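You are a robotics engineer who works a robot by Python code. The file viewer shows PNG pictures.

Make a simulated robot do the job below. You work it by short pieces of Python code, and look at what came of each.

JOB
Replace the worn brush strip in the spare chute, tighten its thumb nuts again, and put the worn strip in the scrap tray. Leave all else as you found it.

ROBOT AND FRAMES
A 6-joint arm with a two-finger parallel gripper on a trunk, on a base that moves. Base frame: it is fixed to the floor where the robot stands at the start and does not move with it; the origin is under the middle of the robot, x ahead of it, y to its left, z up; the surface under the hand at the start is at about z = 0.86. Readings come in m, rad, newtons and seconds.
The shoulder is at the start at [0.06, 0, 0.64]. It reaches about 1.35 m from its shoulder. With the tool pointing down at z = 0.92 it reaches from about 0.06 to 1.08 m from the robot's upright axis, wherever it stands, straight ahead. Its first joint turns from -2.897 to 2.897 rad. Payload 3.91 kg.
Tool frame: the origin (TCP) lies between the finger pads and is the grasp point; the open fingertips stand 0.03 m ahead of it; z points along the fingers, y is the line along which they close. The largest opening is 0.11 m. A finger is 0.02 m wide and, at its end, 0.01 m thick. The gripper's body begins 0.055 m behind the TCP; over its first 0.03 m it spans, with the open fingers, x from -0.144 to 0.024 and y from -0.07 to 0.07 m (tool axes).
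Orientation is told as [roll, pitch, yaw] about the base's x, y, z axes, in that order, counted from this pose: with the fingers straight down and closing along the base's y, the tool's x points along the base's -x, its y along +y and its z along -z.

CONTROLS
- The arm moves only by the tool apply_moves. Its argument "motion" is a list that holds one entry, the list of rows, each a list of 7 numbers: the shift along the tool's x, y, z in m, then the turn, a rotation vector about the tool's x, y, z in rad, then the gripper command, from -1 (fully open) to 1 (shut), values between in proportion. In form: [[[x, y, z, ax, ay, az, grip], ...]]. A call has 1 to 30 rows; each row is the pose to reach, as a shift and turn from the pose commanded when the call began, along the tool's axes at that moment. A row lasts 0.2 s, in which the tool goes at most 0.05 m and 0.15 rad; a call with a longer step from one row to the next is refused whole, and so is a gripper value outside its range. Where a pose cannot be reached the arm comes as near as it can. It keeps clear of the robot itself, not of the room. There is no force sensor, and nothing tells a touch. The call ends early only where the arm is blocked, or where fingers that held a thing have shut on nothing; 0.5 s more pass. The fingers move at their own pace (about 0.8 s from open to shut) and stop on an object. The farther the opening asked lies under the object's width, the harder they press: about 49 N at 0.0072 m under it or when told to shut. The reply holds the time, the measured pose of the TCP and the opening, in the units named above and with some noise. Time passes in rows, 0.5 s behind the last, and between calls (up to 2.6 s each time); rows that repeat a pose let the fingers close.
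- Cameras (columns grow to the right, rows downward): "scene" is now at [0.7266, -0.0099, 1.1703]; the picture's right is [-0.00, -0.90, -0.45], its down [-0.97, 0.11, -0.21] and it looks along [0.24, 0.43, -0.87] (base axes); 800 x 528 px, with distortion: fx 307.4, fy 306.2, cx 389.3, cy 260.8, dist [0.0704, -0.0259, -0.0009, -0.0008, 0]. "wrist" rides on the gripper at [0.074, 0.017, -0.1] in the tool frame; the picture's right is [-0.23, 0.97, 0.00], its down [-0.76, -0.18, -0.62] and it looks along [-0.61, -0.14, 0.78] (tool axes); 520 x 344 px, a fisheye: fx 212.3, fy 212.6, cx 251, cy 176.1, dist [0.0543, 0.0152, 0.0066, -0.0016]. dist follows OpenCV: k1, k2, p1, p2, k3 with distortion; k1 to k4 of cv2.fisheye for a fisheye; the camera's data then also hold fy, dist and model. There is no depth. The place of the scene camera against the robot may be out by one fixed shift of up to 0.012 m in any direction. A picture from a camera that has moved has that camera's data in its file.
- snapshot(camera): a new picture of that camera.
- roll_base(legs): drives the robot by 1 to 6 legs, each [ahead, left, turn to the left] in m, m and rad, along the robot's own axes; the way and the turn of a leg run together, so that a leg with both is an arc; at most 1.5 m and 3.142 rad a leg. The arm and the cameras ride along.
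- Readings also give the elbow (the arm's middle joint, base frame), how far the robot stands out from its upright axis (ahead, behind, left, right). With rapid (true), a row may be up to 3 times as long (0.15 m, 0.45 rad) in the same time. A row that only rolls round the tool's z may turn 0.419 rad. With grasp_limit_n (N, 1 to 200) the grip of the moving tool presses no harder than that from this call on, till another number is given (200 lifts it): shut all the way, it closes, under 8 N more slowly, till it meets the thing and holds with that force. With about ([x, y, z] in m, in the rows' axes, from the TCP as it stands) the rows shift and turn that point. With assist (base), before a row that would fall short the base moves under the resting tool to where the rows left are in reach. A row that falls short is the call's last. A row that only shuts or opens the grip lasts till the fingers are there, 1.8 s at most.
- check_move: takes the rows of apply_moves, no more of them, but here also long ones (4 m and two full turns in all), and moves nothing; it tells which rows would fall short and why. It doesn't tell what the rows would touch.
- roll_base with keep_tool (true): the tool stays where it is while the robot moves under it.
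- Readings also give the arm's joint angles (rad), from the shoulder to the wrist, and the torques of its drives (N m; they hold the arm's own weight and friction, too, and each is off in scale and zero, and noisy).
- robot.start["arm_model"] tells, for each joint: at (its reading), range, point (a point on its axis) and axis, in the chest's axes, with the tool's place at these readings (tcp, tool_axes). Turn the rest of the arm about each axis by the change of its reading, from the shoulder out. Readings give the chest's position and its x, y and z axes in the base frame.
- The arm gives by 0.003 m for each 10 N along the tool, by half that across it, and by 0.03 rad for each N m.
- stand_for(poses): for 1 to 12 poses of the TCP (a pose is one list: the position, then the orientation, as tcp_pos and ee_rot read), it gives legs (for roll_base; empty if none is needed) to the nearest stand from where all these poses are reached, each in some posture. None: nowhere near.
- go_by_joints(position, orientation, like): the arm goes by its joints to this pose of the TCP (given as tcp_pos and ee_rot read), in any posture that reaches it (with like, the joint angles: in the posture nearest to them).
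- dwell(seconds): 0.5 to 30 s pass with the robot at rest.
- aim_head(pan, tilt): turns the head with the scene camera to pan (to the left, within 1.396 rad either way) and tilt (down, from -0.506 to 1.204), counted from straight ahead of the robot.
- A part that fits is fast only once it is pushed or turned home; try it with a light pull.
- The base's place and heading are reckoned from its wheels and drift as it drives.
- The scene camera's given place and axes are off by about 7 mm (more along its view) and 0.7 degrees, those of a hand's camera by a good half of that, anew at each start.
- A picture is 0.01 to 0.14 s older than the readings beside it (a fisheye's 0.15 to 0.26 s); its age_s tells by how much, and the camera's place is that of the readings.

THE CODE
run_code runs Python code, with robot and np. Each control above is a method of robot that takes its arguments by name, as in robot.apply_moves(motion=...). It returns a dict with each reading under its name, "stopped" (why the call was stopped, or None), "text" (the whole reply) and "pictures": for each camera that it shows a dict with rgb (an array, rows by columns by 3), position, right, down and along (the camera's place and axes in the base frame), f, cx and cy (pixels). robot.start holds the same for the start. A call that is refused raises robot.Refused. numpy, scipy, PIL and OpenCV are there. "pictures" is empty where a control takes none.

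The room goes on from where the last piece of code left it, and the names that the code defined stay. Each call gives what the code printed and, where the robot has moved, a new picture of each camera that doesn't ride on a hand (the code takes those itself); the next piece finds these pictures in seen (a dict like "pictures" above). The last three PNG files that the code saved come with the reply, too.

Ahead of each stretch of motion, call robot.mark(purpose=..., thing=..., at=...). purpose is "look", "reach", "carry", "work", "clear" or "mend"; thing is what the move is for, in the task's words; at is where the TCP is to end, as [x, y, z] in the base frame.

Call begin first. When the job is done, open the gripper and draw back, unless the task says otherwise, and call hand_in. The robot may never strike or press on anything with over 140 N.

Request:
begin()

```text
The code runs in /workdir/runs/start0.
time: 0.0
tcp_pos: [0.592, -0.0556, 1.131]
ee_rot: [0.002, 0.001, 0.001]
grip_width: 0.1097
joint angles: [0.103, -0.093, 0.0, 1.559, 0.0, 1.674, -0.103]
joint torques: [-0.42, -20.49, -1.01, -19.1, 0.06, -0.09, -0.15]
elbow: [0.0514, 0.0017, 1.2328]
robot x, y, heading: [-0.001, -0.0015, 0.002]
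stands out: [0.737, 0.305, 0.305, 0.305]
chest position: [0.0618, -0.0005, 0.639]
chest axes: [[1.0, 0.0, -0.0025], [0.0, 1.0, 0.0002], [0.0025, -0.0002, 1.0]]
head pan, tilt: [0.463, -0.241]
at 0 s; pictures: scene
```

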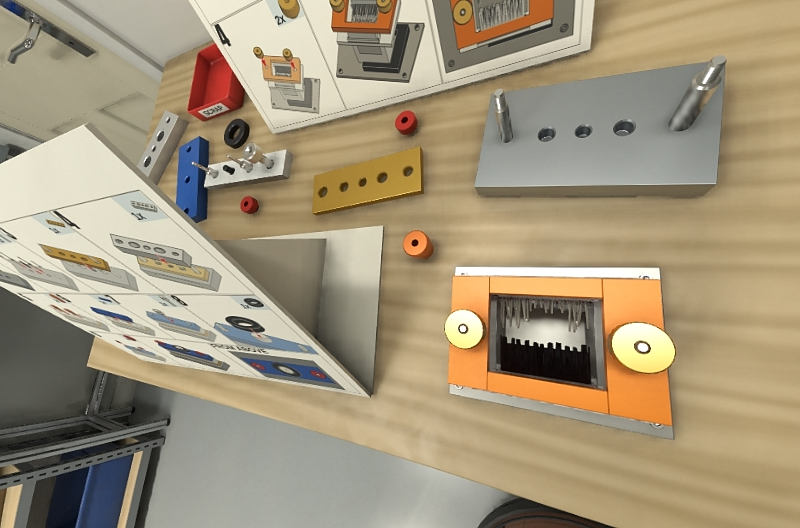

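```python
from PIL import Image
import cv2
print(robot.start.keys())
print(robot.start['text'])
print(robot.start['arm_model'])
def save(p,name,s=1):
    im=Image.fromarray(p['rgb'])
    if s!=1: im=im.resize((int(im.width*s),int(im.height*s)),Image.LANCZOS)
    im.save(name)
r=robot.snapshot(camera='scene'); S0=r['pictures']['scene']
r2=robot.snapshot(camera='wrist'); W0=r2['pictures']['wrist']
for p in (S0,W0): print({k:v for k,v in p.items() if k!='rgb'})
save(S0,'s0.png',2); save(W0,'w0.png',2)
print(r2['text'])
```

```text
dict_keys(['stopped', 'text', 'time', 'tcp_pos', 'ee_rot', 'grip_width', 'joint angles', 'joint torques', 'elbow', 'robot x, y, heading', 'stands out', 'chest position', 'chest axes', 'head pan, tilt', 'pictures', 'arm_model'])
time: 0.0
tcp_pos: [0.592, -0.0556, 1.131]
ee_rot: [0.002, 0.001, 0.001]
grip_width: 0.1097
joint angles: [0.103, -0.093, 0.0, 1.559, 0.0, 1.674, -0.103]
joint torques: [-0.42, -20.49, -1.01, -19.1, 0.06, -0.09, -0.15]
elbow: [0.0514, 0.0017, 1.2328]
robot x, y, heading: [-0.001, -0.0015, 0.002]
stands out: [0.737, 0.305, 0.305, 0.305]
chest position: [0.0618, -0.0005, 0.639]
chest axes: [[1.0, 0.0, -0.0025], [0.0, 1.0, 0.0002], [0.0025, -0.0002, 1.0]]
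head pan, tilt: [0.463, -0.241]
{'at': [0.10332, -0.09233, 0.0, 1.55823, 0.0, 1.67447, -0.1035], 'range': [[-2.86234, 2.86234], [-1.46608, 2.05949], [0.0, 0.0], [0.03491, 2.56563], [-2.86234, 2.86234], [-2.00713, 2.00713], [-3.00197, 3.00197]], 'point': [[-0.0012, 0.0001, -0.1493], [-0.0016, 0.0001, 0.0007], [-0.0184, 0.0018, 0.1777], [-0.0117, 0.0011, 0.5952], [0.1565, -0.0164, 0.66], [0.5245, -0.0545, 0.6999], [0.5247, -0.0545, 0.6299]], 'axis': [[0.0025, -0.0002, -1.0], [0.1031, 0.9947, 0.0001], [0.0, 0.0, 0.0], [0.1031, 0.9947, 0.0001], [0.9889, -0.1025, 0.1074], [0.1031, 0.9947, 0.0001], [0.0039, -0.0003, -1.0]], 'slides': [False, False, False, False, False, False, False], 'tcp': [0.5253, -0.0546, 0.4949], 'tool_axes': [[-1.0, -0.0002, -0.0039], [-0.0002, 1.0, -0.0003], [0.0039, -0.0003, -1.0]]}
{'position': array([ 0.7266, -0.0099,  1.1703]), 'right': array([-3.000e-04, -8.952e-01, -4.457e-01]), 'down': array([-0.9715,  0.1059, -0.2119]), 'along': array([ 0.2369,  0.433 , -0.8697]), 'f': 307.4, 'cx': 389.3, 'cy': 260.8, 'fy': 306.2, 'dist': array([ 0.0704, -0.0259, -0.0009, -0.0008,  0.    ]), 'model': 'radial', 'age_s': 0.043}
{'position': array([ 0.5182, -0.0383,  1.2311]), 'right': array([ 0.2259,  0.9742, -0.001 ]), 'down': array([ 0.7622, -0.176 ,  0.6229]), 'along': array([ 0.6066, -0.1415, -0.7823]), 'f': 212.3, 'cx': 251.0, 'cy': 176.1, 'fy': 212.6, 'dist': array([ 0.0543,  0.0152,  0.0066, -0.0016]), 'model': 'fisheye', 'age_s': 0.195}
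taken
at 0 s; pictures: s0.png, w0.png
```

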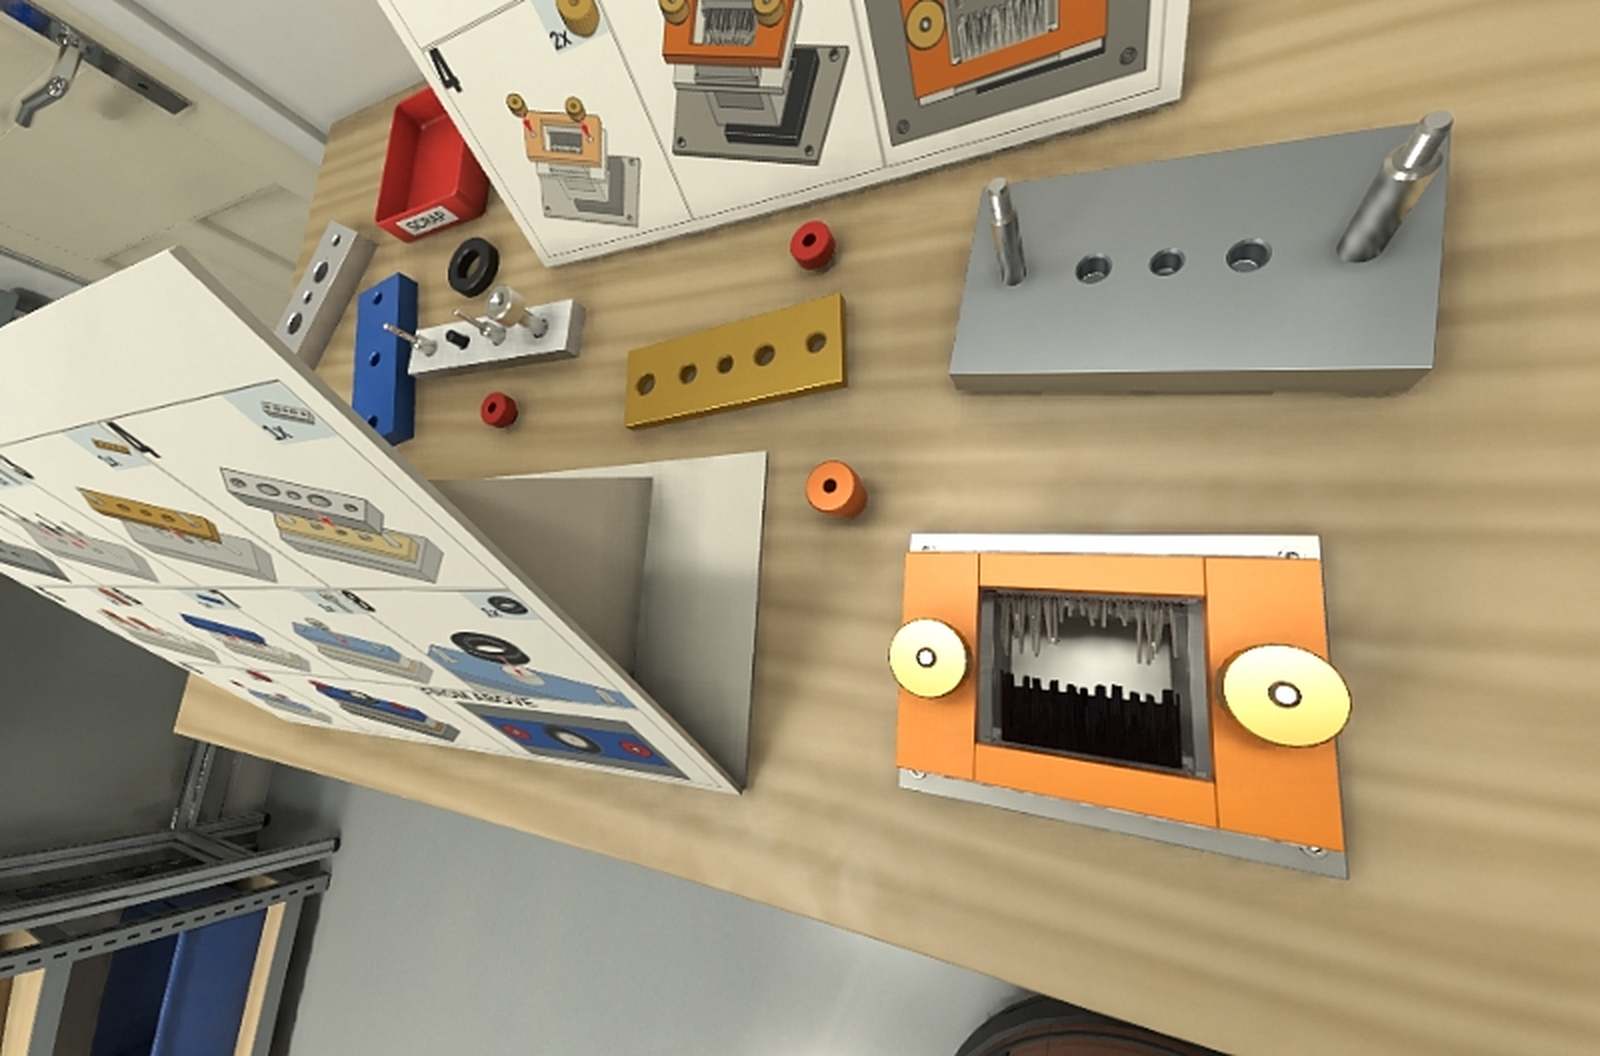

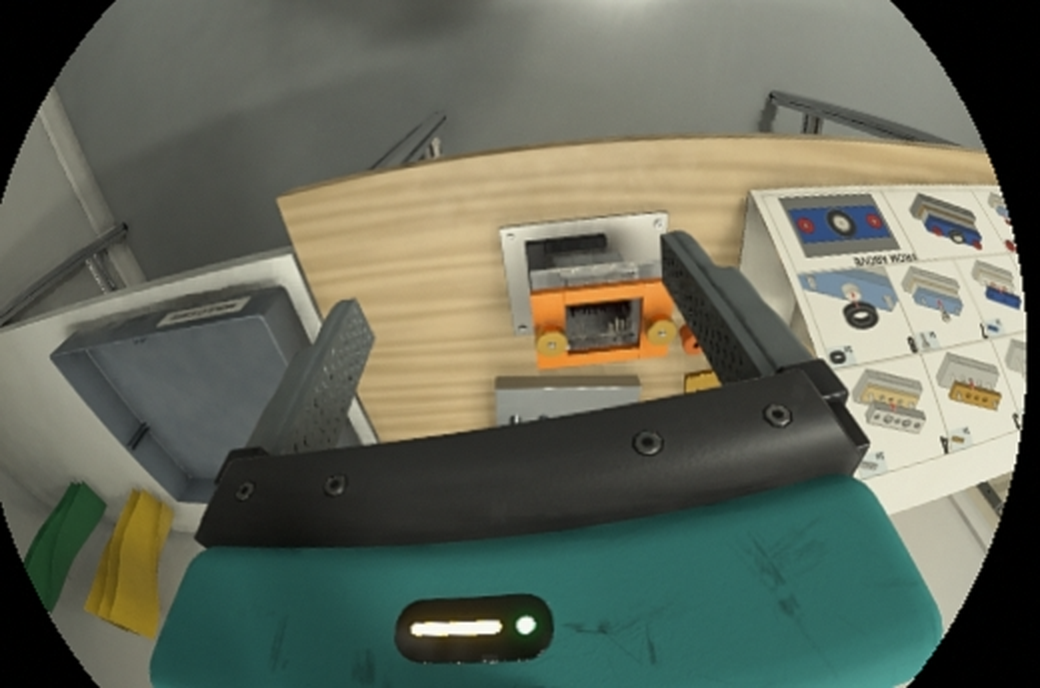

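```python
robot.mark(purpose="look", thing="instruction board and new brush strip", at=[0.592,-0.0556,1.131])
r=robot.aim_head(pan=0.463, tilt=-0.5)
print(r['text'])
S1=r['pictures'].get('scene') or robot.snapshot(camera='scene')['pictures']['scene']
print({k:v for k,v in S1.items() if k!='rgb'})
save(S1,'s1.png',2)
```

```text
time: 1.2
tcp_pos: [0.5922, -0.0558, 1.1308]
ee_rot: [0.002, 0.001, 0.001]
grip_width: 0.1097
joint angles: [0.103, -0.093, 0.0, 1.559, 0.0, 1.676, -0.105]
joint torques: [-0.69, -20.62, -1.0, -19.35, 0.06, -0.13, -0.19]
elbow: [0.0506, 0.0012, 1.2369]
robot x, y, heading: [-0.001, -0.0015, 0.002]
stands out: [0.754, 0.305, 0.305, 0.305]
chest position: [0.0618, -0.0005, 0.639]
chest axes: [[1.0, 0.0, -0.0025], [0.0, 1.0, 0.0002], [0.0025, -0.0002, 1.0]]
head pan, tilt: [0.463, -0.499]
{'position': array([ 0.751 , -0.0173,  1.1846]), 'right': array([-8.000e-04, -8.951e-01, -4.459e-01]), 'down': array([-0.8788,  0.2134, -0.4269]), 'along': array([ 0.4773,  0.3915, -0.7867]), 'f': 307.4, 'cx': 389.3, 'cy': 260.8, 'fy': 306.2, 'dist': array([ 0.0704, -0.0259, -0.0009, -0.0008,  0.    ]), 'model': 'radial', 'age_s': 0.048}
at 1 s; pictures: scene, s1.png
```

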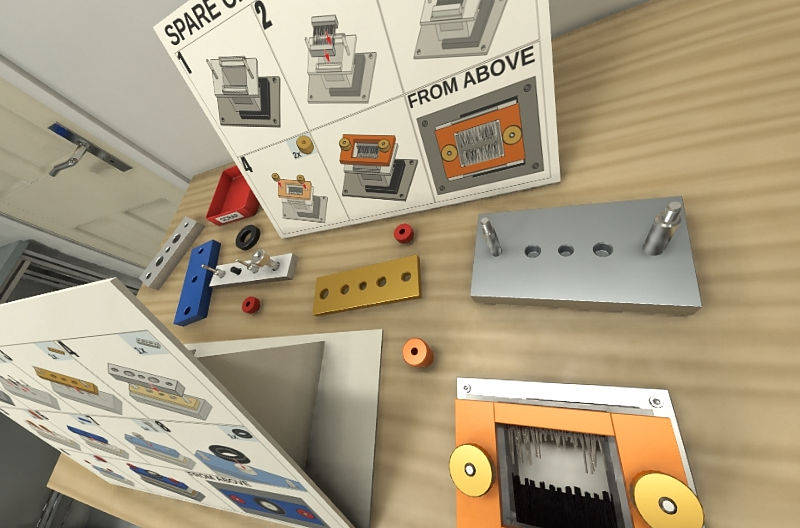

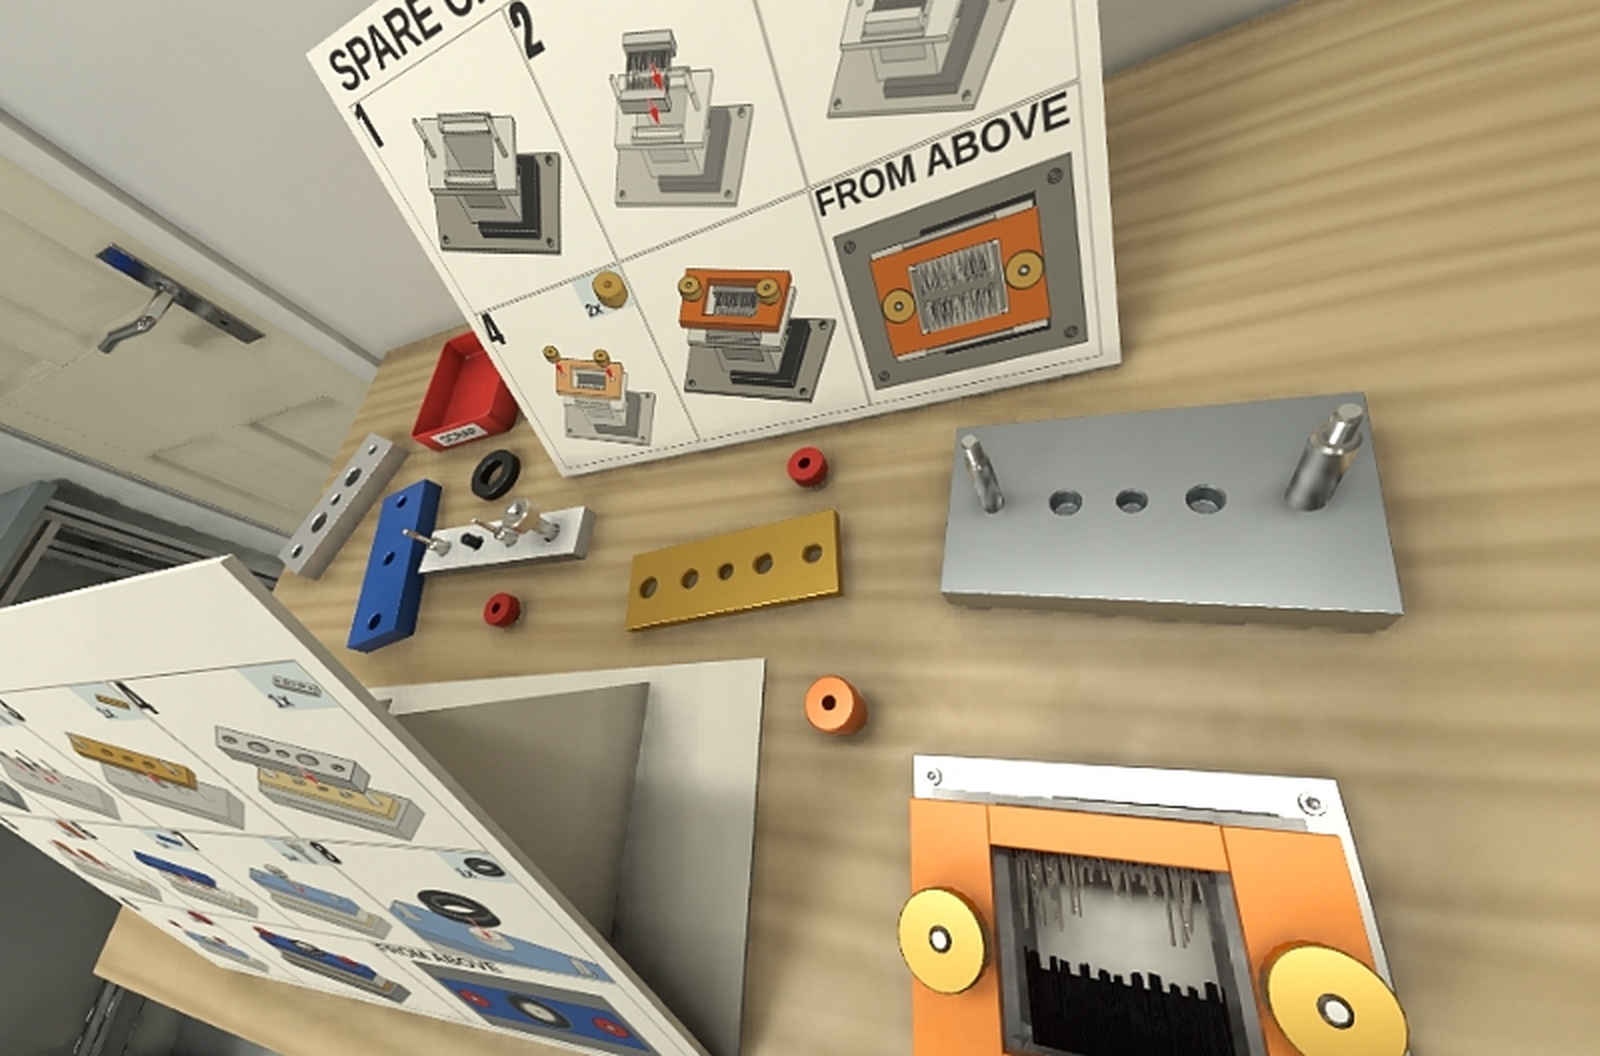

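```python
r=robot.aim_head(pan=-0.65, tilt=-0.2)
print(r['text'])
S2=r['pictures'].get('scene') or robot.snapshot(camera='scene')['pictures']['scene']
print({k:v for k,v in S2.items() if k!='rgb'})
save(S2,'s2.png',2)
def crop(p,box,name,s=4):
    im=Image.fromarray(p['rgb']).crop(box)
    im.resize((im.width*s,im.height*s),Image.LANCZOS).save(name)
crop(S1,(150,0,570,240),'c1.png',4)
```

```text
time: 2.9
tcp_pos: [0.5922, -0.0558, 1.1308]
ee_rot: [0.002, 0.001, 0.001]
grip_width: 0.1097
joint angles: [0.103, -0.093, 0.0, 1.559, 0.0, 1.676, -0.105]
joint torques: [-0.57, -20.47, -0.8, -19.51, -0.03, -0.11, -0.14]
elbow: [0.0506, 0.0012, 1.2369]
robot x, y, heading: [-0.001, -0.0015, 0.002]
stands out: [0.734, 0.305, 0.305, 0.305]
chest position: [0.0618, -0.0005, 0.639]
chest axes: [[1.0, 0.0, -0.0025], [0.0, 1.0, 0.0002], [0.0025, -0.0002, 1.0]]
head pan, tilt: [-0.649, -0.202]
{'position': array([ 0.7229, -0.1174,  1.1786]), 'right': array([ 0.0015, -0.7963,  0.6049]), 'down': array([-0.9799, -0.1219, -0.158 ]), 'along': array([ 0.1995, -0.5925, -0.7804]), 'f': 307.4, 'cx': 389.3, 'cy': 260.8, 'fy': 306.2, 'dist': array([ 0.0704, -0.0259, -0.0009, -0.0008,  0.    ]), 'model': 'radial', 'age_s': 0.024}
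at 3 s; pictures: scene, s2.png, c1.png
```

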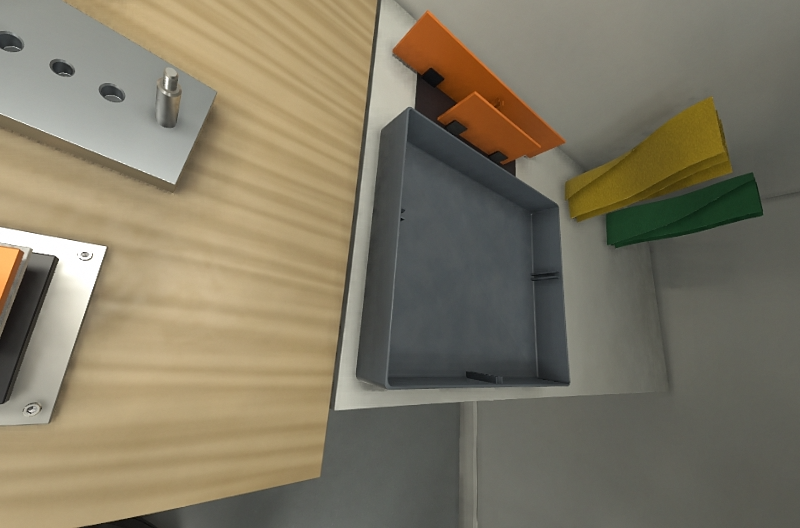

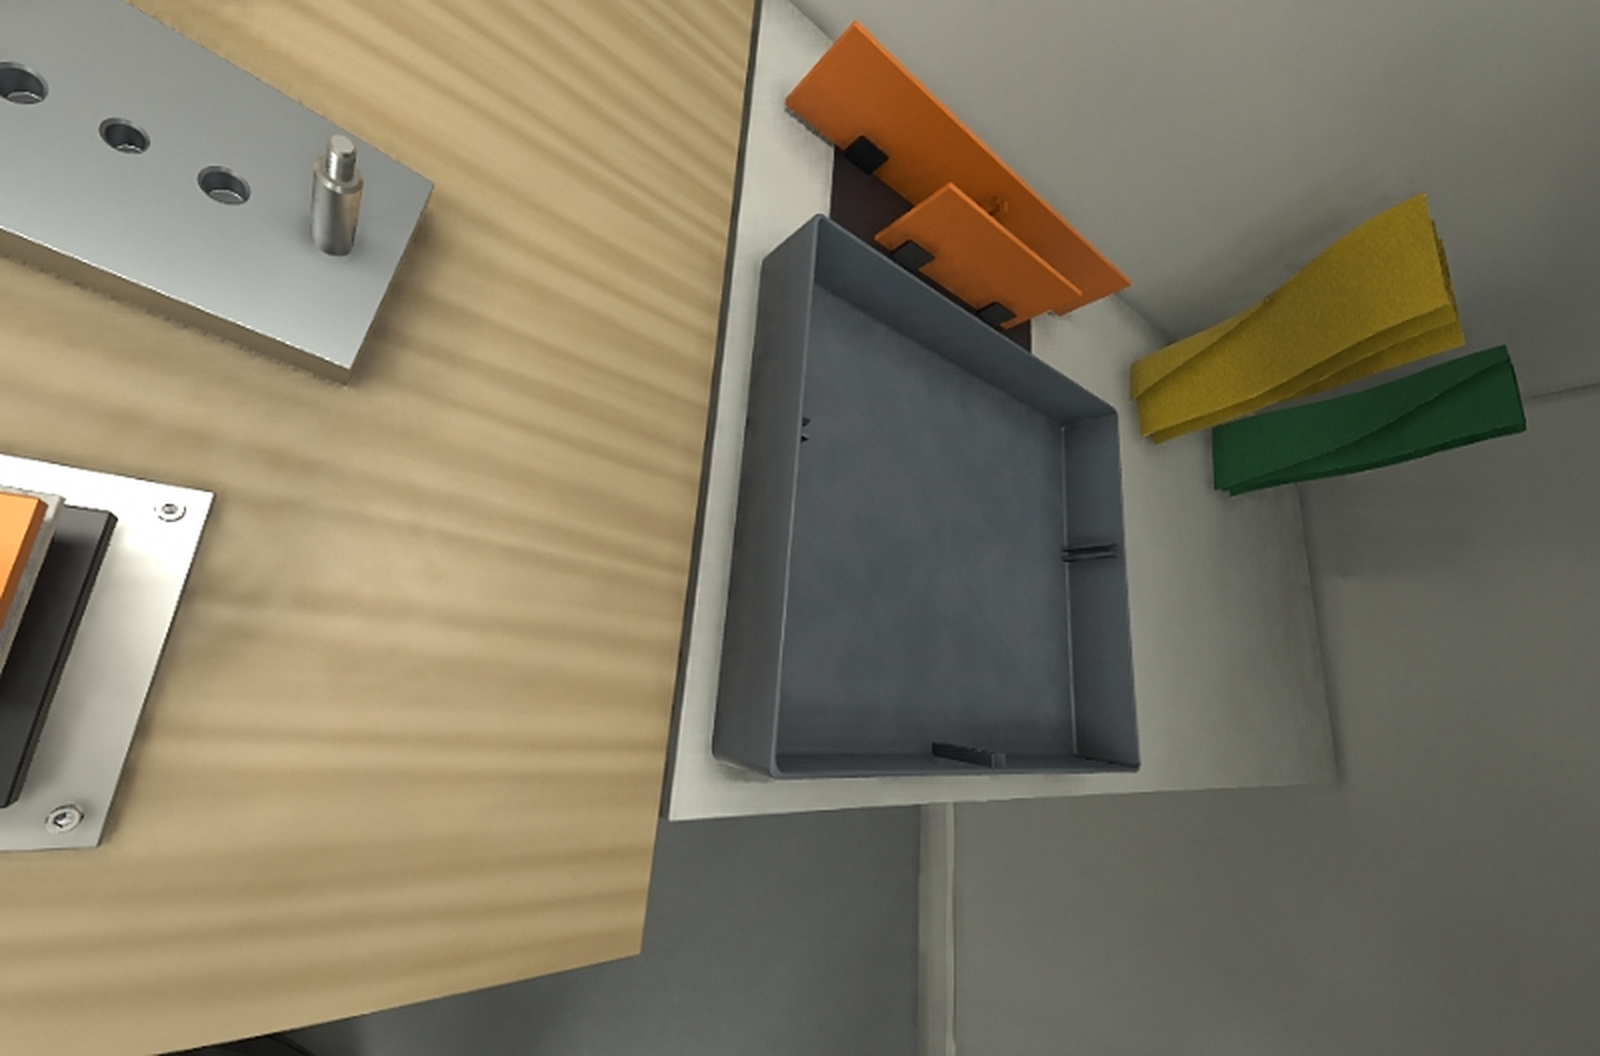

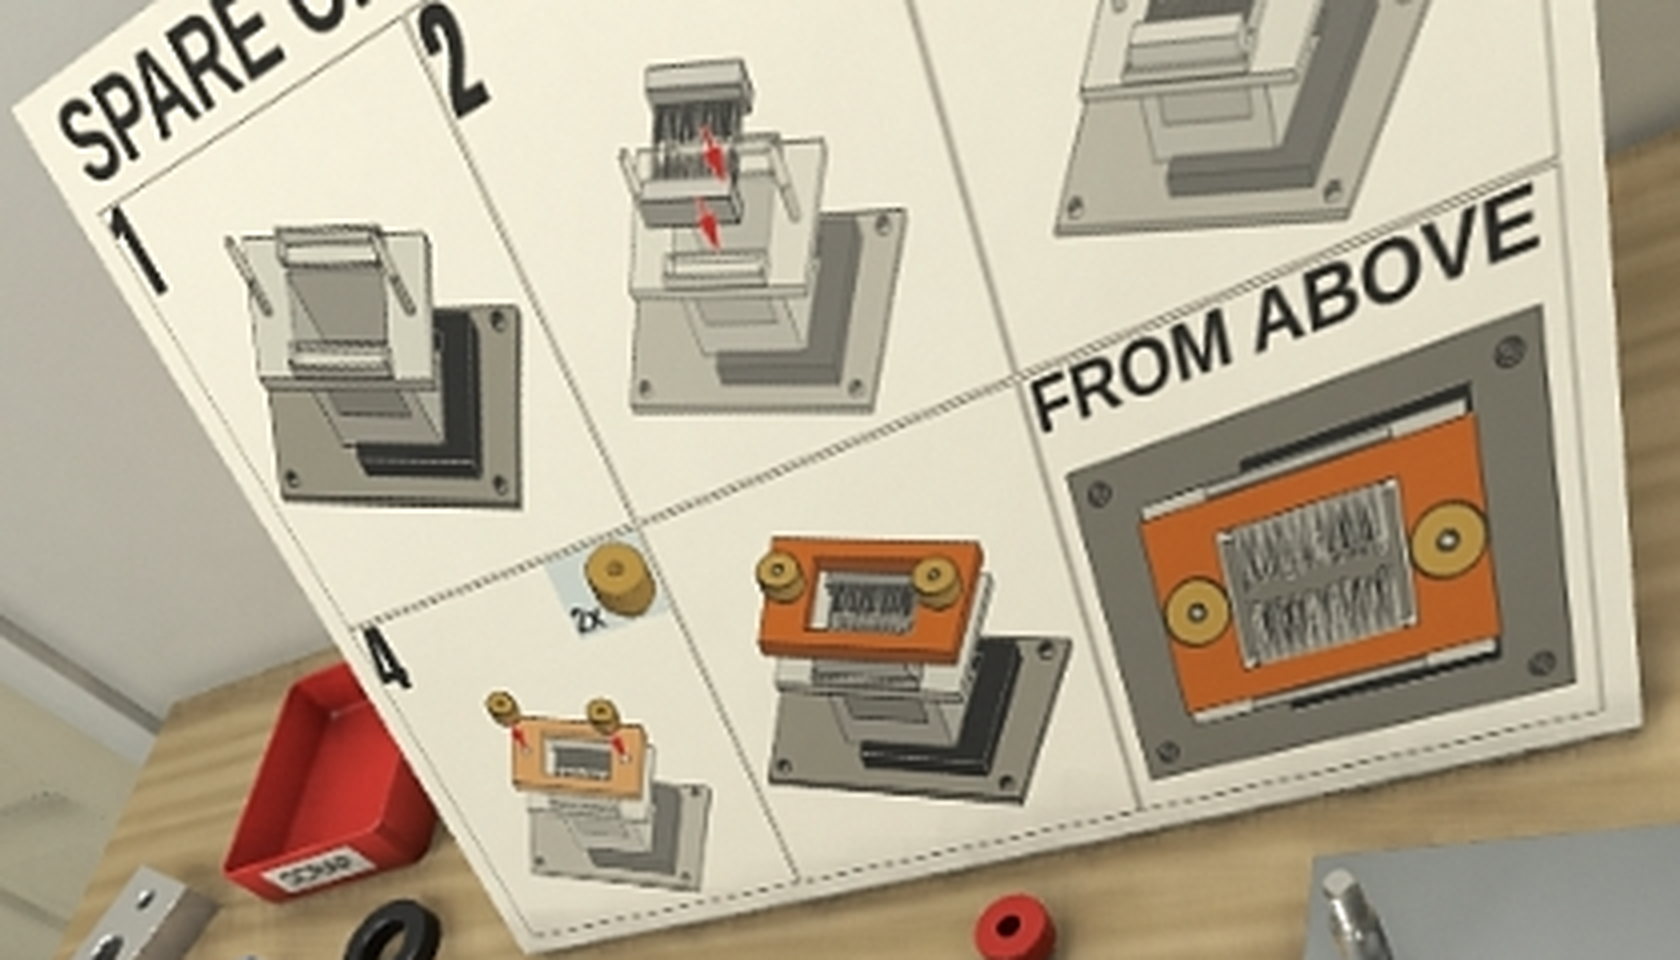

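```python
r=robot.aim_head(pan=1.25, tilt=-0.15)
print(r['text'])
S3=r['pictures'].get('scene') or robot.snapshot(camera='scene')['pictures']['scene']
print({k:v for k,v in S3.items() if k!='rgb'})
save(S3,'s3.png',2)
```

```text
time: 5.2
tcp_pos: [0.5922, -0.0558, 1.1308]
ee_rot: [0.002, 0.001, 0.001]
grip_width: 0.1097
joint angles: [0.103, -0.093, 0.0, 1.559, 0.0, 1.676, -0.105]
joint torques: [-0.52, -20.6, -0.96, -19.52, 0.1, -0.12, -0.11]
elbow: [0.0506, 0.0012, 1.2369]
robot x, y, heading: [-0.001, -0.0015, 0.002]
stands out: [0.731, 0.305, 0.305, 0.305]
chest position: [0.0618, -0.0005, 0.639]
chest axes: [[1.0, 0.0, -0.0025], [0.0, 1.0, 0.0002], [0.0025, -0.0002, 1.0]]
head pan, tilt: [1.251, -0.152]
{'position': array([0.7177, 0.0447, 1.2274]), 'right': array([-0.002 , -0.3145, -0.9493]), 'down': array([-0.9887,  0.143 , -0.0453]), 'along': array([ 0.15  ,  0.9384, -0.3112]), 'f': 307.4, 'cx': 389.3, 'cy': 260.8, 'fy': 306.2, 'dist': array([ 0.0704, -0.0259, -0.0009, -0.0008,  0.    ]), 'model': 'radial', 'age_s': 0.031}
at 5 s; pictures: scene, s3.png
```

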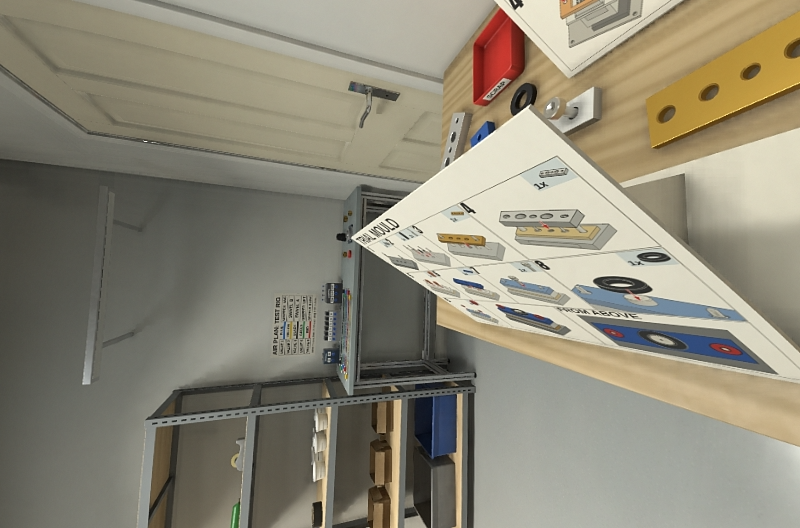

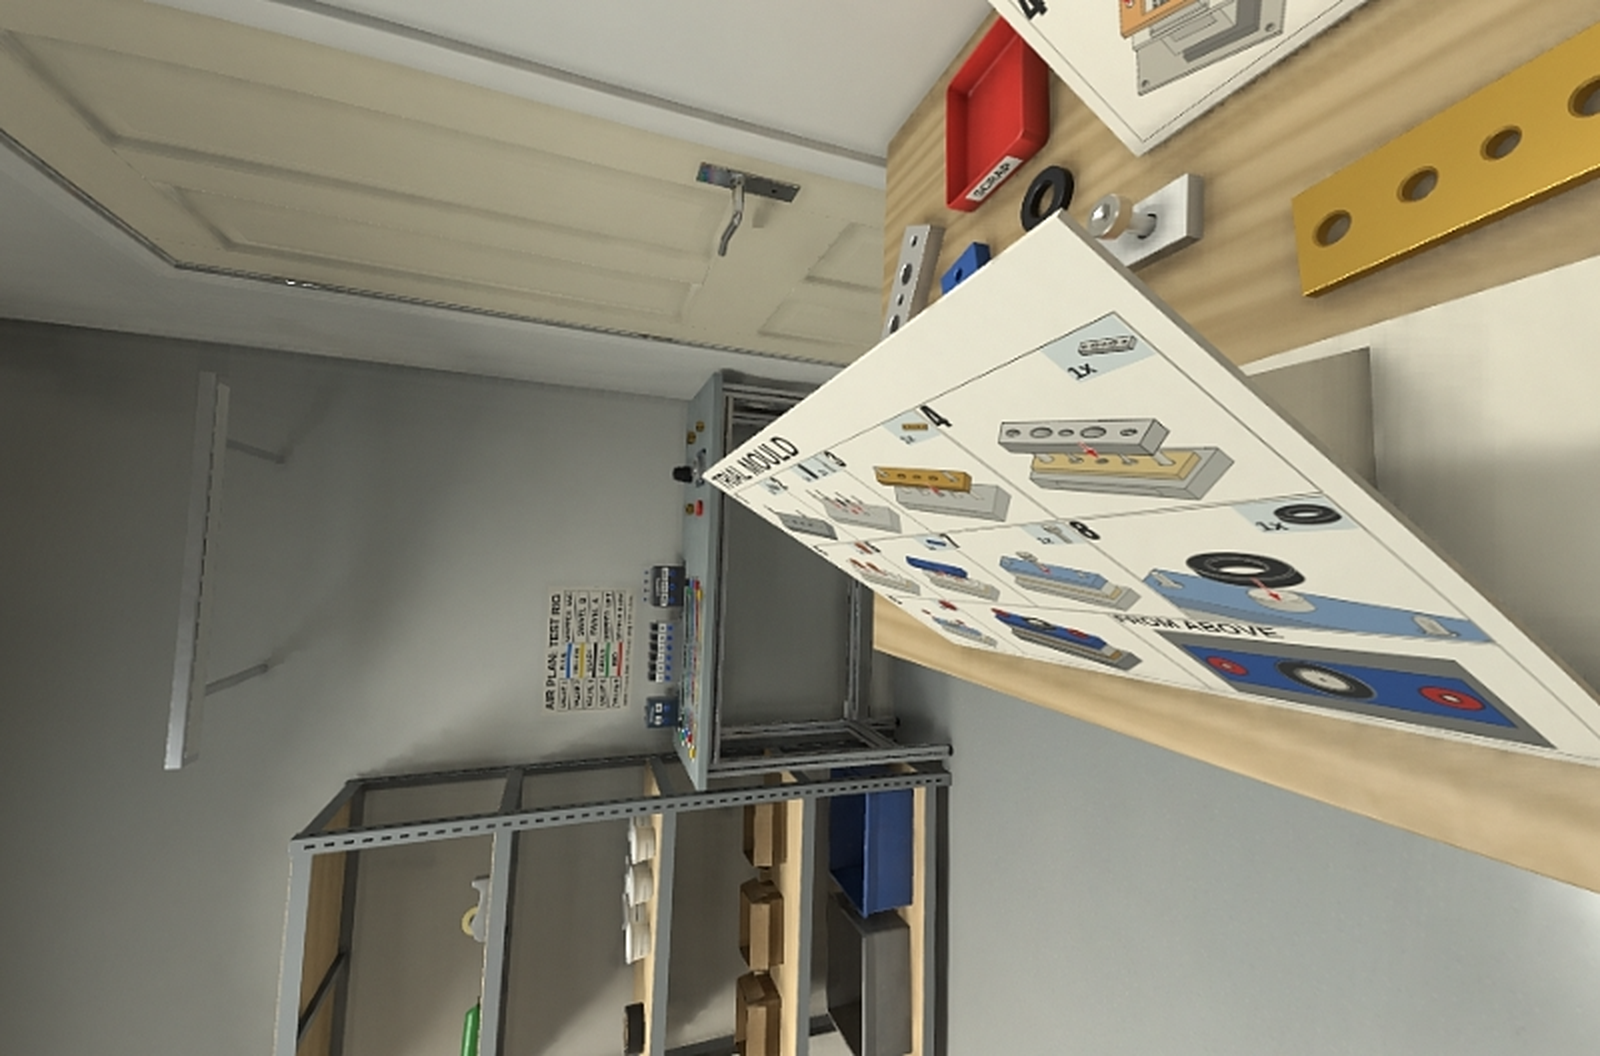

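```python
def Kof(p): return np.array([[p['f'],0,p['cx']],[0,p.get('fy',p['f']),p['cy']],[0,0,1.]])
def Rof(p):
    R=np.array([p['right'],p['down'],p['along']],float)
    u,s,vt=np.linalg.svd(R); return u@vt
def proj(p,P):
    P=np.asarray(P,float).reshape(-1,3)
    c=(P-p['position'])@Rof(p).T
    d=np.asarray(p['dist'],float)
    if p['model']=='fisheye':
        r=np.hypot(c[:,0],c[:,1]); th=np.arctan2(r,c[:,2])
        td=th*(1+d[0]*th**2+d[1]*th**4+d[2]*th**6+d[3]*th**8)
        x=c[:,0]/np.maximum(r,1e-9)*td; y=c[:,1]/np.maximum(r,1e-9)*td
        ok=th<1.4
    else:
        z=np.maximum(c[:,2],1e-6); a=c[:,0]/z; b=c[:,1]/z; r2=a*a+b*b
        ok=(c[:,2]>0)&(r2<3.0); r2=np.minimum(r2,10); a=np.clip(a,-5,5); b=np.clip(b,-5,5)
        k=1+d[0]*r2+d[1]*r2**2+d[4]*r2**3
        x=a*k+2*d[2]*a*b+d[3]*(r2+2*a*a); y=b*k+d[2]*(r2+2*b*b)+2*d[3]*a*b
    uv=np.stack([x*p['f']+p['cx'],y*p['fy']+p['cy']],1); uv[~ok]=-1e4
    return uv
def ray(p,uv):
    uv=np.asarray(uv,float).reshape(-1,2)
    d=np.asarray(p['dist'],float)
    x=(uv[:,0]-p['cx'])/p['f']; y=(uv[:,1]-p['cy'])/p['fy']
    if p['model']=='fisheye':
        td=np.hypot(x,y); th=td.copy()
        for i in range(50): th=td/(1+d[0]*th**2+d[1]*th**4+d[2]*th**6+d[3]*th**8)
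        s=np.sin(th)/np.maximum(td,1e-9); c=np.stack([x*s,y*s,np.cos(th)],1)
    else:
        a,b=x.copy(),y.copy()
        for i in range(60):
            r2=a*a+b*b; k=1+d[0]*r2+d[1]*r2**2+d[4]*r2**3
            a,b=(x-2*d[2]*a*b-d[3]*(r2+2*a*a))/k,(y-d[2]*(r2+2*b*b)-2*d[3]*a*b)/k
        c=np.stack([a,b,np.ones_like(a)],1); c/=np.linalg.norm(c,axis=1)[:,None]
    return c@Rof(p)
def onz(p,uv,z):
    d=ray(p,uv); t=(z-p['position'][2])/d[:,2]
    return np.squeeze(p['position']+d*t[:,None])
def tri(obs):
    A=np.zeros((3,3));b=np.zeros(3)
    for p,uv in obs:
        d=ray(p,uv)[0]; M=np.eye(3)-np.outer(d,d); A+=M; b+=M@p['position']
    X=np.linalg.solve(A,b)
    return X,[np.round(proj(p,X)[0]-uv,1) for p,uv in obs]
def ortho(p,z,xr,yr,res):
    xs=np.arange(xr[1],xr[0],-res); ys=np.arange(yr[1],yr[0],-res)
    X,Y=np.meshgrid(xs,ys,indexing='ij')
    uv=proj(p,np.stack([X.ravel(),Y.ravel(),np.full(X.size,z)],1)).astype(np.float32)
    return cv2.remap(p['rgb'],uv[:,0].reshape(X.shape),uv[:,1].reshape(X.shape),cv2.INTER_CUBIC)
def grid(im,xr,yr,res,step):
    im=im.copy()
    for x in np.arange(np.ceil(xr[0]/step)*step,xr[1],step):
        v=int(round((xr[1]-x)/res)); ov=im.copy(); cv2.line(ov,(0,v),(im.shape[1],v),(0,255,255),1); im=cv2.addWeighted(ov,.4,im,.6,0); cv2.putText(im,'%.2f'%x,(2,v-2),0,.45,(0,255,0),1)
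    for y in np.arange(np.ceil(yr[0]/step)*step,yr[1],step):
        u=int(round((yr[1]-y)/res)); ov=im.copy(); cv2.line(ov,(u,0),(u,im.shape[0]),(0,255,255),1); im=cv2.addWeighted(ov,.4,im,.6,0); cv2.putText(im,'%.2f'%y,(u+2,12),0,.45,(0,255,0),1)
    return im
np.set_printoptions(precision=4,suppress=True)
xr=(0.4,1.4);yr=(-0.5,1.1)
for n,p in (('o0',S0),('o1',S1)):
    Image.fromarray(grid(ortho(p,0.86,xr,yr,0.001),xr,yr,0.001,0.1)).save(n+'.png')
print('Lnut',tri([(S0,(463,328.5)),(S1,(469.5,469.5)),(W0,(331,165.5))]))
print('Rnut',tri([(S0,(642.5,346.5)),(S1,(666.5,505.5)),(W0,(275.5,172))]))
print('Lnut',tri([(S0,(463,328.5)),(S1,(469.5,469.5))]))
print('Rnut',tri([(S0,(642.5,346.5)),(S1,(666.5,505.5))]))
print('plate corner',tri([(S0,(659,267.5)),(S1,(667.5,390)),(S2,(106.5,246))]))
print('board top',tri([(S0,(87,124)),(S1,(112,278)),(S3,(529,105))]))
```

```text
Lnut (array([0.7312, 0.0403, 0.9659]), [array([-2.5,  0.1]), array([-1.9,  0.2]), array([-1.7,  0.1])])
Rnut (array([ 0.7225, -0.0482,  0.9691]), [array([-2.9, -0.2]), array([-1.1,  0.7]), array([-0.9,  0.4])])
Lnut (array([0.7313, 0.039 , 0.9657]), [array([-0.4, -0.1]), array([0.4, 0.1])])
Rnut (array([ 0.7226, -0.0491,  0.9686]), [array([-0.9, -0.3]), array([1. , 0.5])])
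plate corner (array([ 0.7801, -0.0891,  0.8636]), [array([-0.1, -0.9]), array([ 0. , -0.9]), array([-0.7,  1.7])])
board top (array([0.8125, 0.1523, 1.1229]), [array([-1.3, -0.4]), array([1.7, 1.3]), array([-0.7, -0.9])])
at 5 s; pictures: o0.png, o1.png
```

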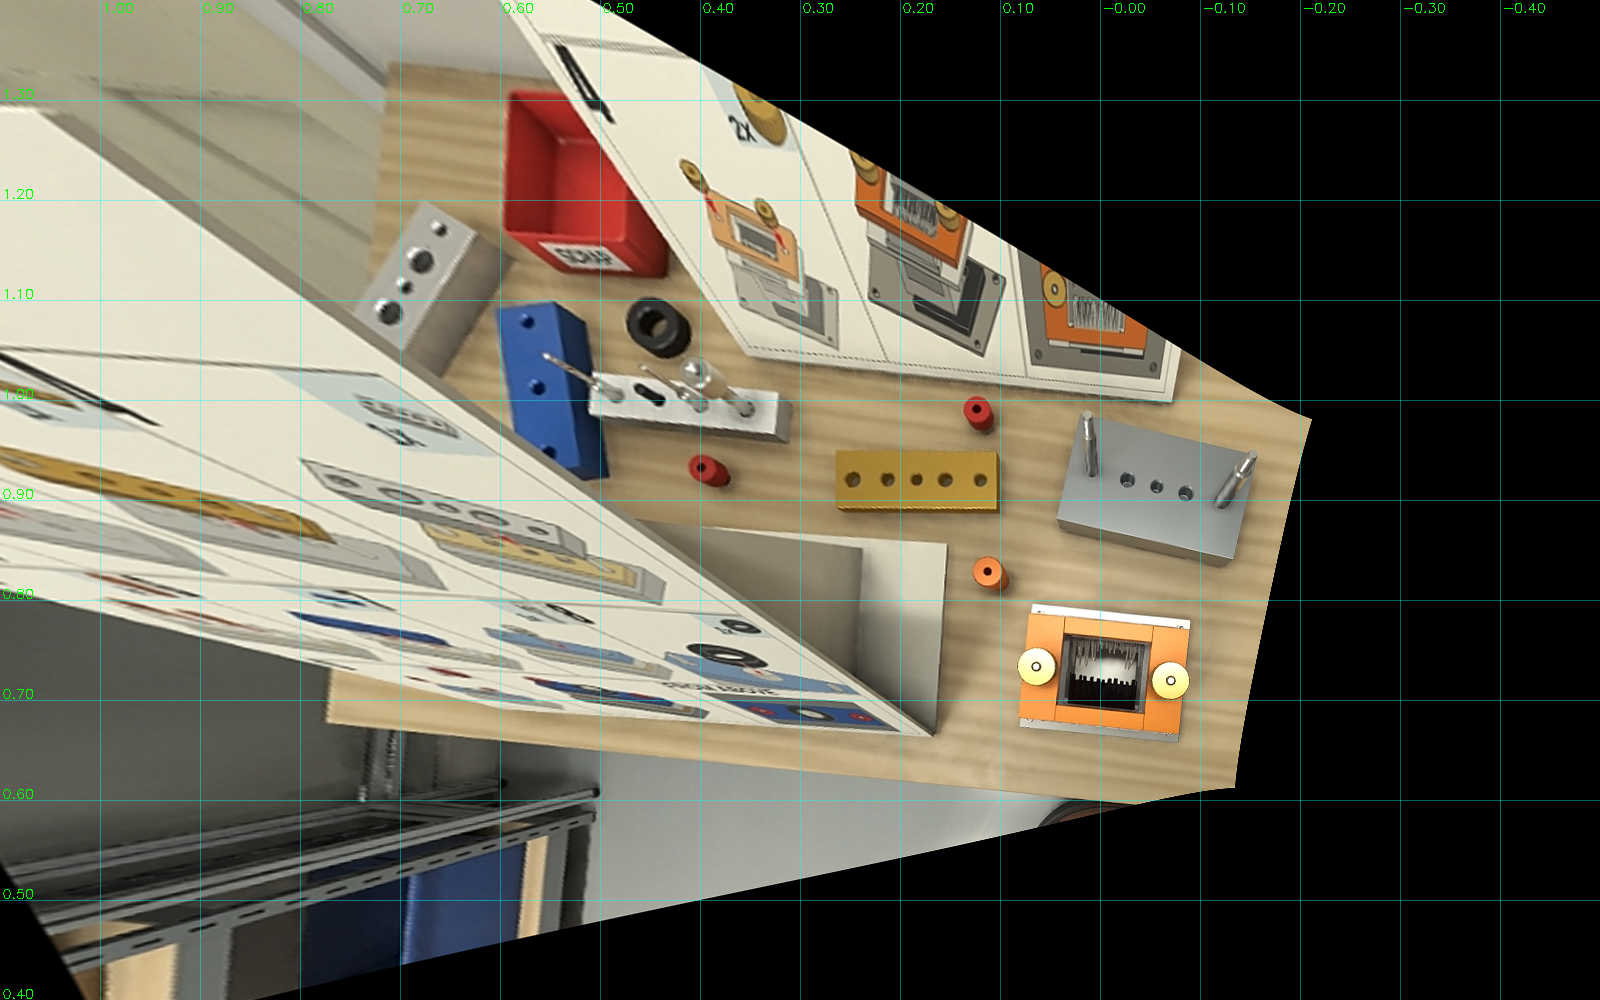

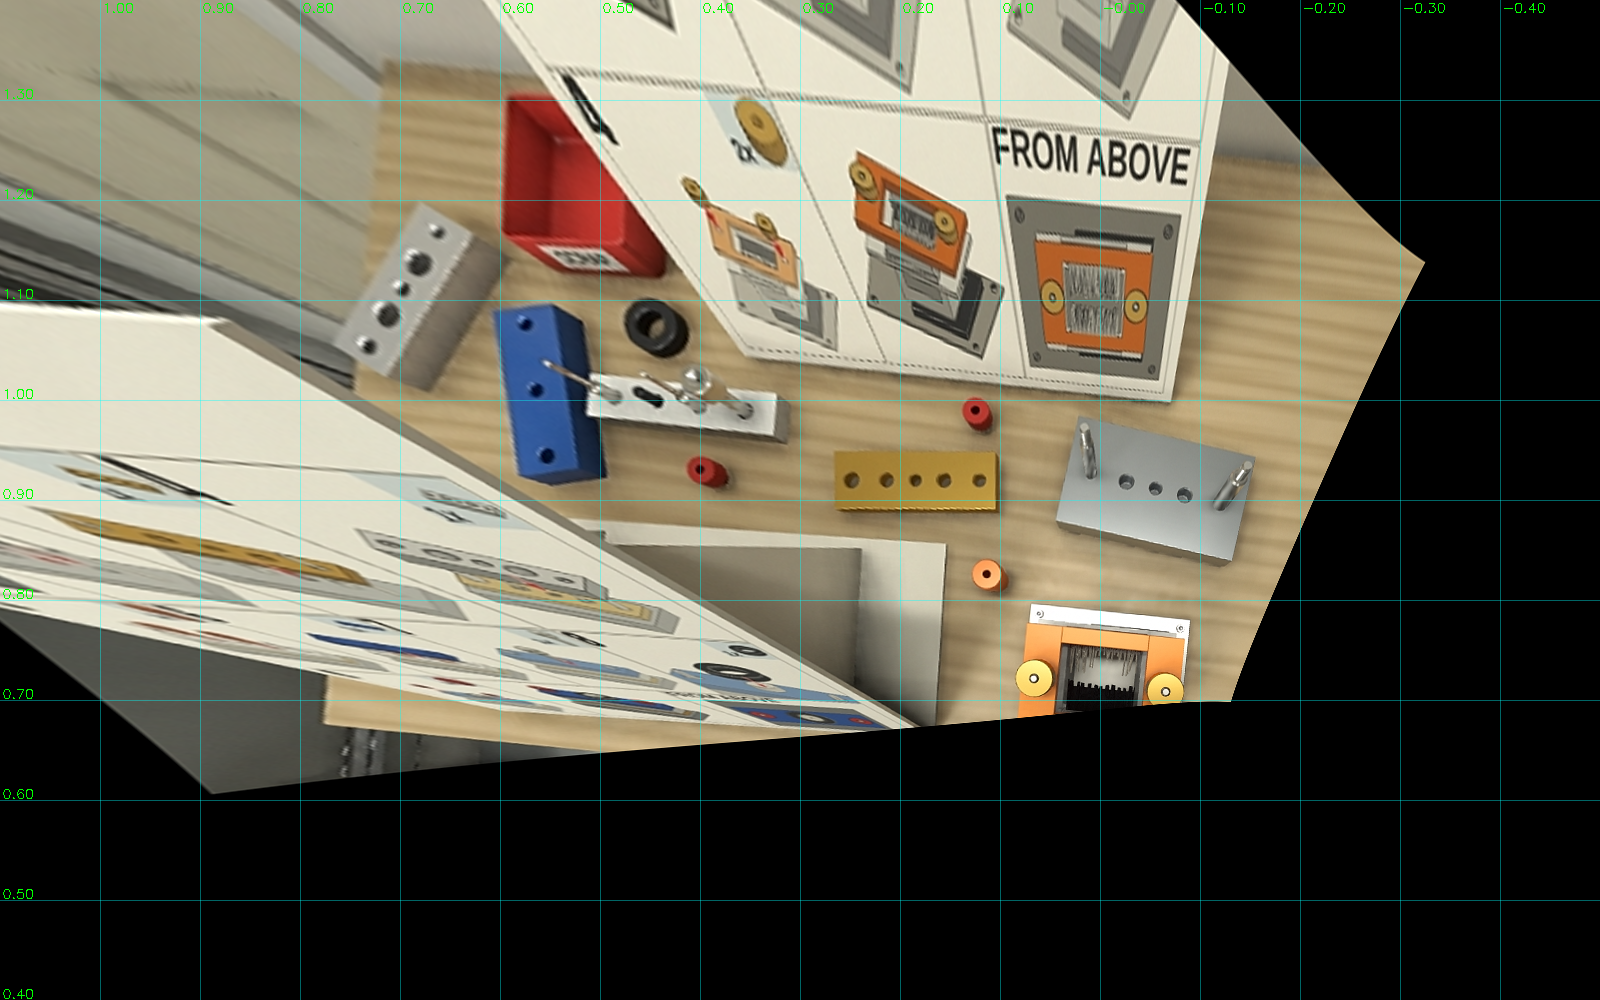

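```python
robot.mark(purpose="look", thing="spare chute", at=[0.592,-0.0556,1.131])
r=robot.aim_head(pan=0.0, tilt=0.3)
print(r['text'])
S4=r['pictures'].get('scene') or robot.snapshot(camera='scene')['pictures']['scene']
print({k:v for k,v in S4.items() if k!='rgb'})
save(S4,'s4.png',2)
im=Image.fromarray(S3['rgb']).crop((130,170,490,528)).rotate(-90,expand=True); im.resize((im.width*3,im.height*3),Image.LANCZOS).save('c3.png')
crop(W0,(230,90,370,210),'cw.png',8)
```

```text
time: 7.0
tcp_pos: [0.5922, -0.0558, 1.1308]
ee_rot: [0.002, 0.001, 0.001]
grip_width: 0.1097
joint angles: [0.103, -0.093, 0.0, 1.559, 0.0, 1.676, -0.105]
joint torques: [-0.64, -20.66, -0.98, -19.47, 0.02, -0.1, -0.14]
elbow: [0.0506, 0.0012, 1.2369]
robot x, y, heading: [-0.001, -0.0015, 0.002]
stands out: [0.709, 0.305, 0.305, 0.305]
chest position: [0.0618, -0.0005, 0.639]
chest axes: [[1.0, 0.0, -0.0025], [0.0, 1.0, 0.0002], [0.0025, -0.0002, 1.0]]
head pan, tilt: [0.002, 0.3]
{'position': array([ 0.6675, -0.0549,  1.148 ]), 'right': array([ 0.0002, -1.    , -0.002 ]), 'down': array([-0.9546, -0.0008,  0.2979]), 'along': array([-0.2979,  0.0018, -0.9546]), 'f': 307.4, 'cx': 389.3, 'cy': 260.8, 'fy': 306.2, 'dist': array([ 0.0704, -0.0259, -0.0009, -0.0008,  0.    ]), 'model': 'radial', 'age_s': 0.03}
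at 7 s; pictures: scene, s4.png, c3.png, cw.png
```

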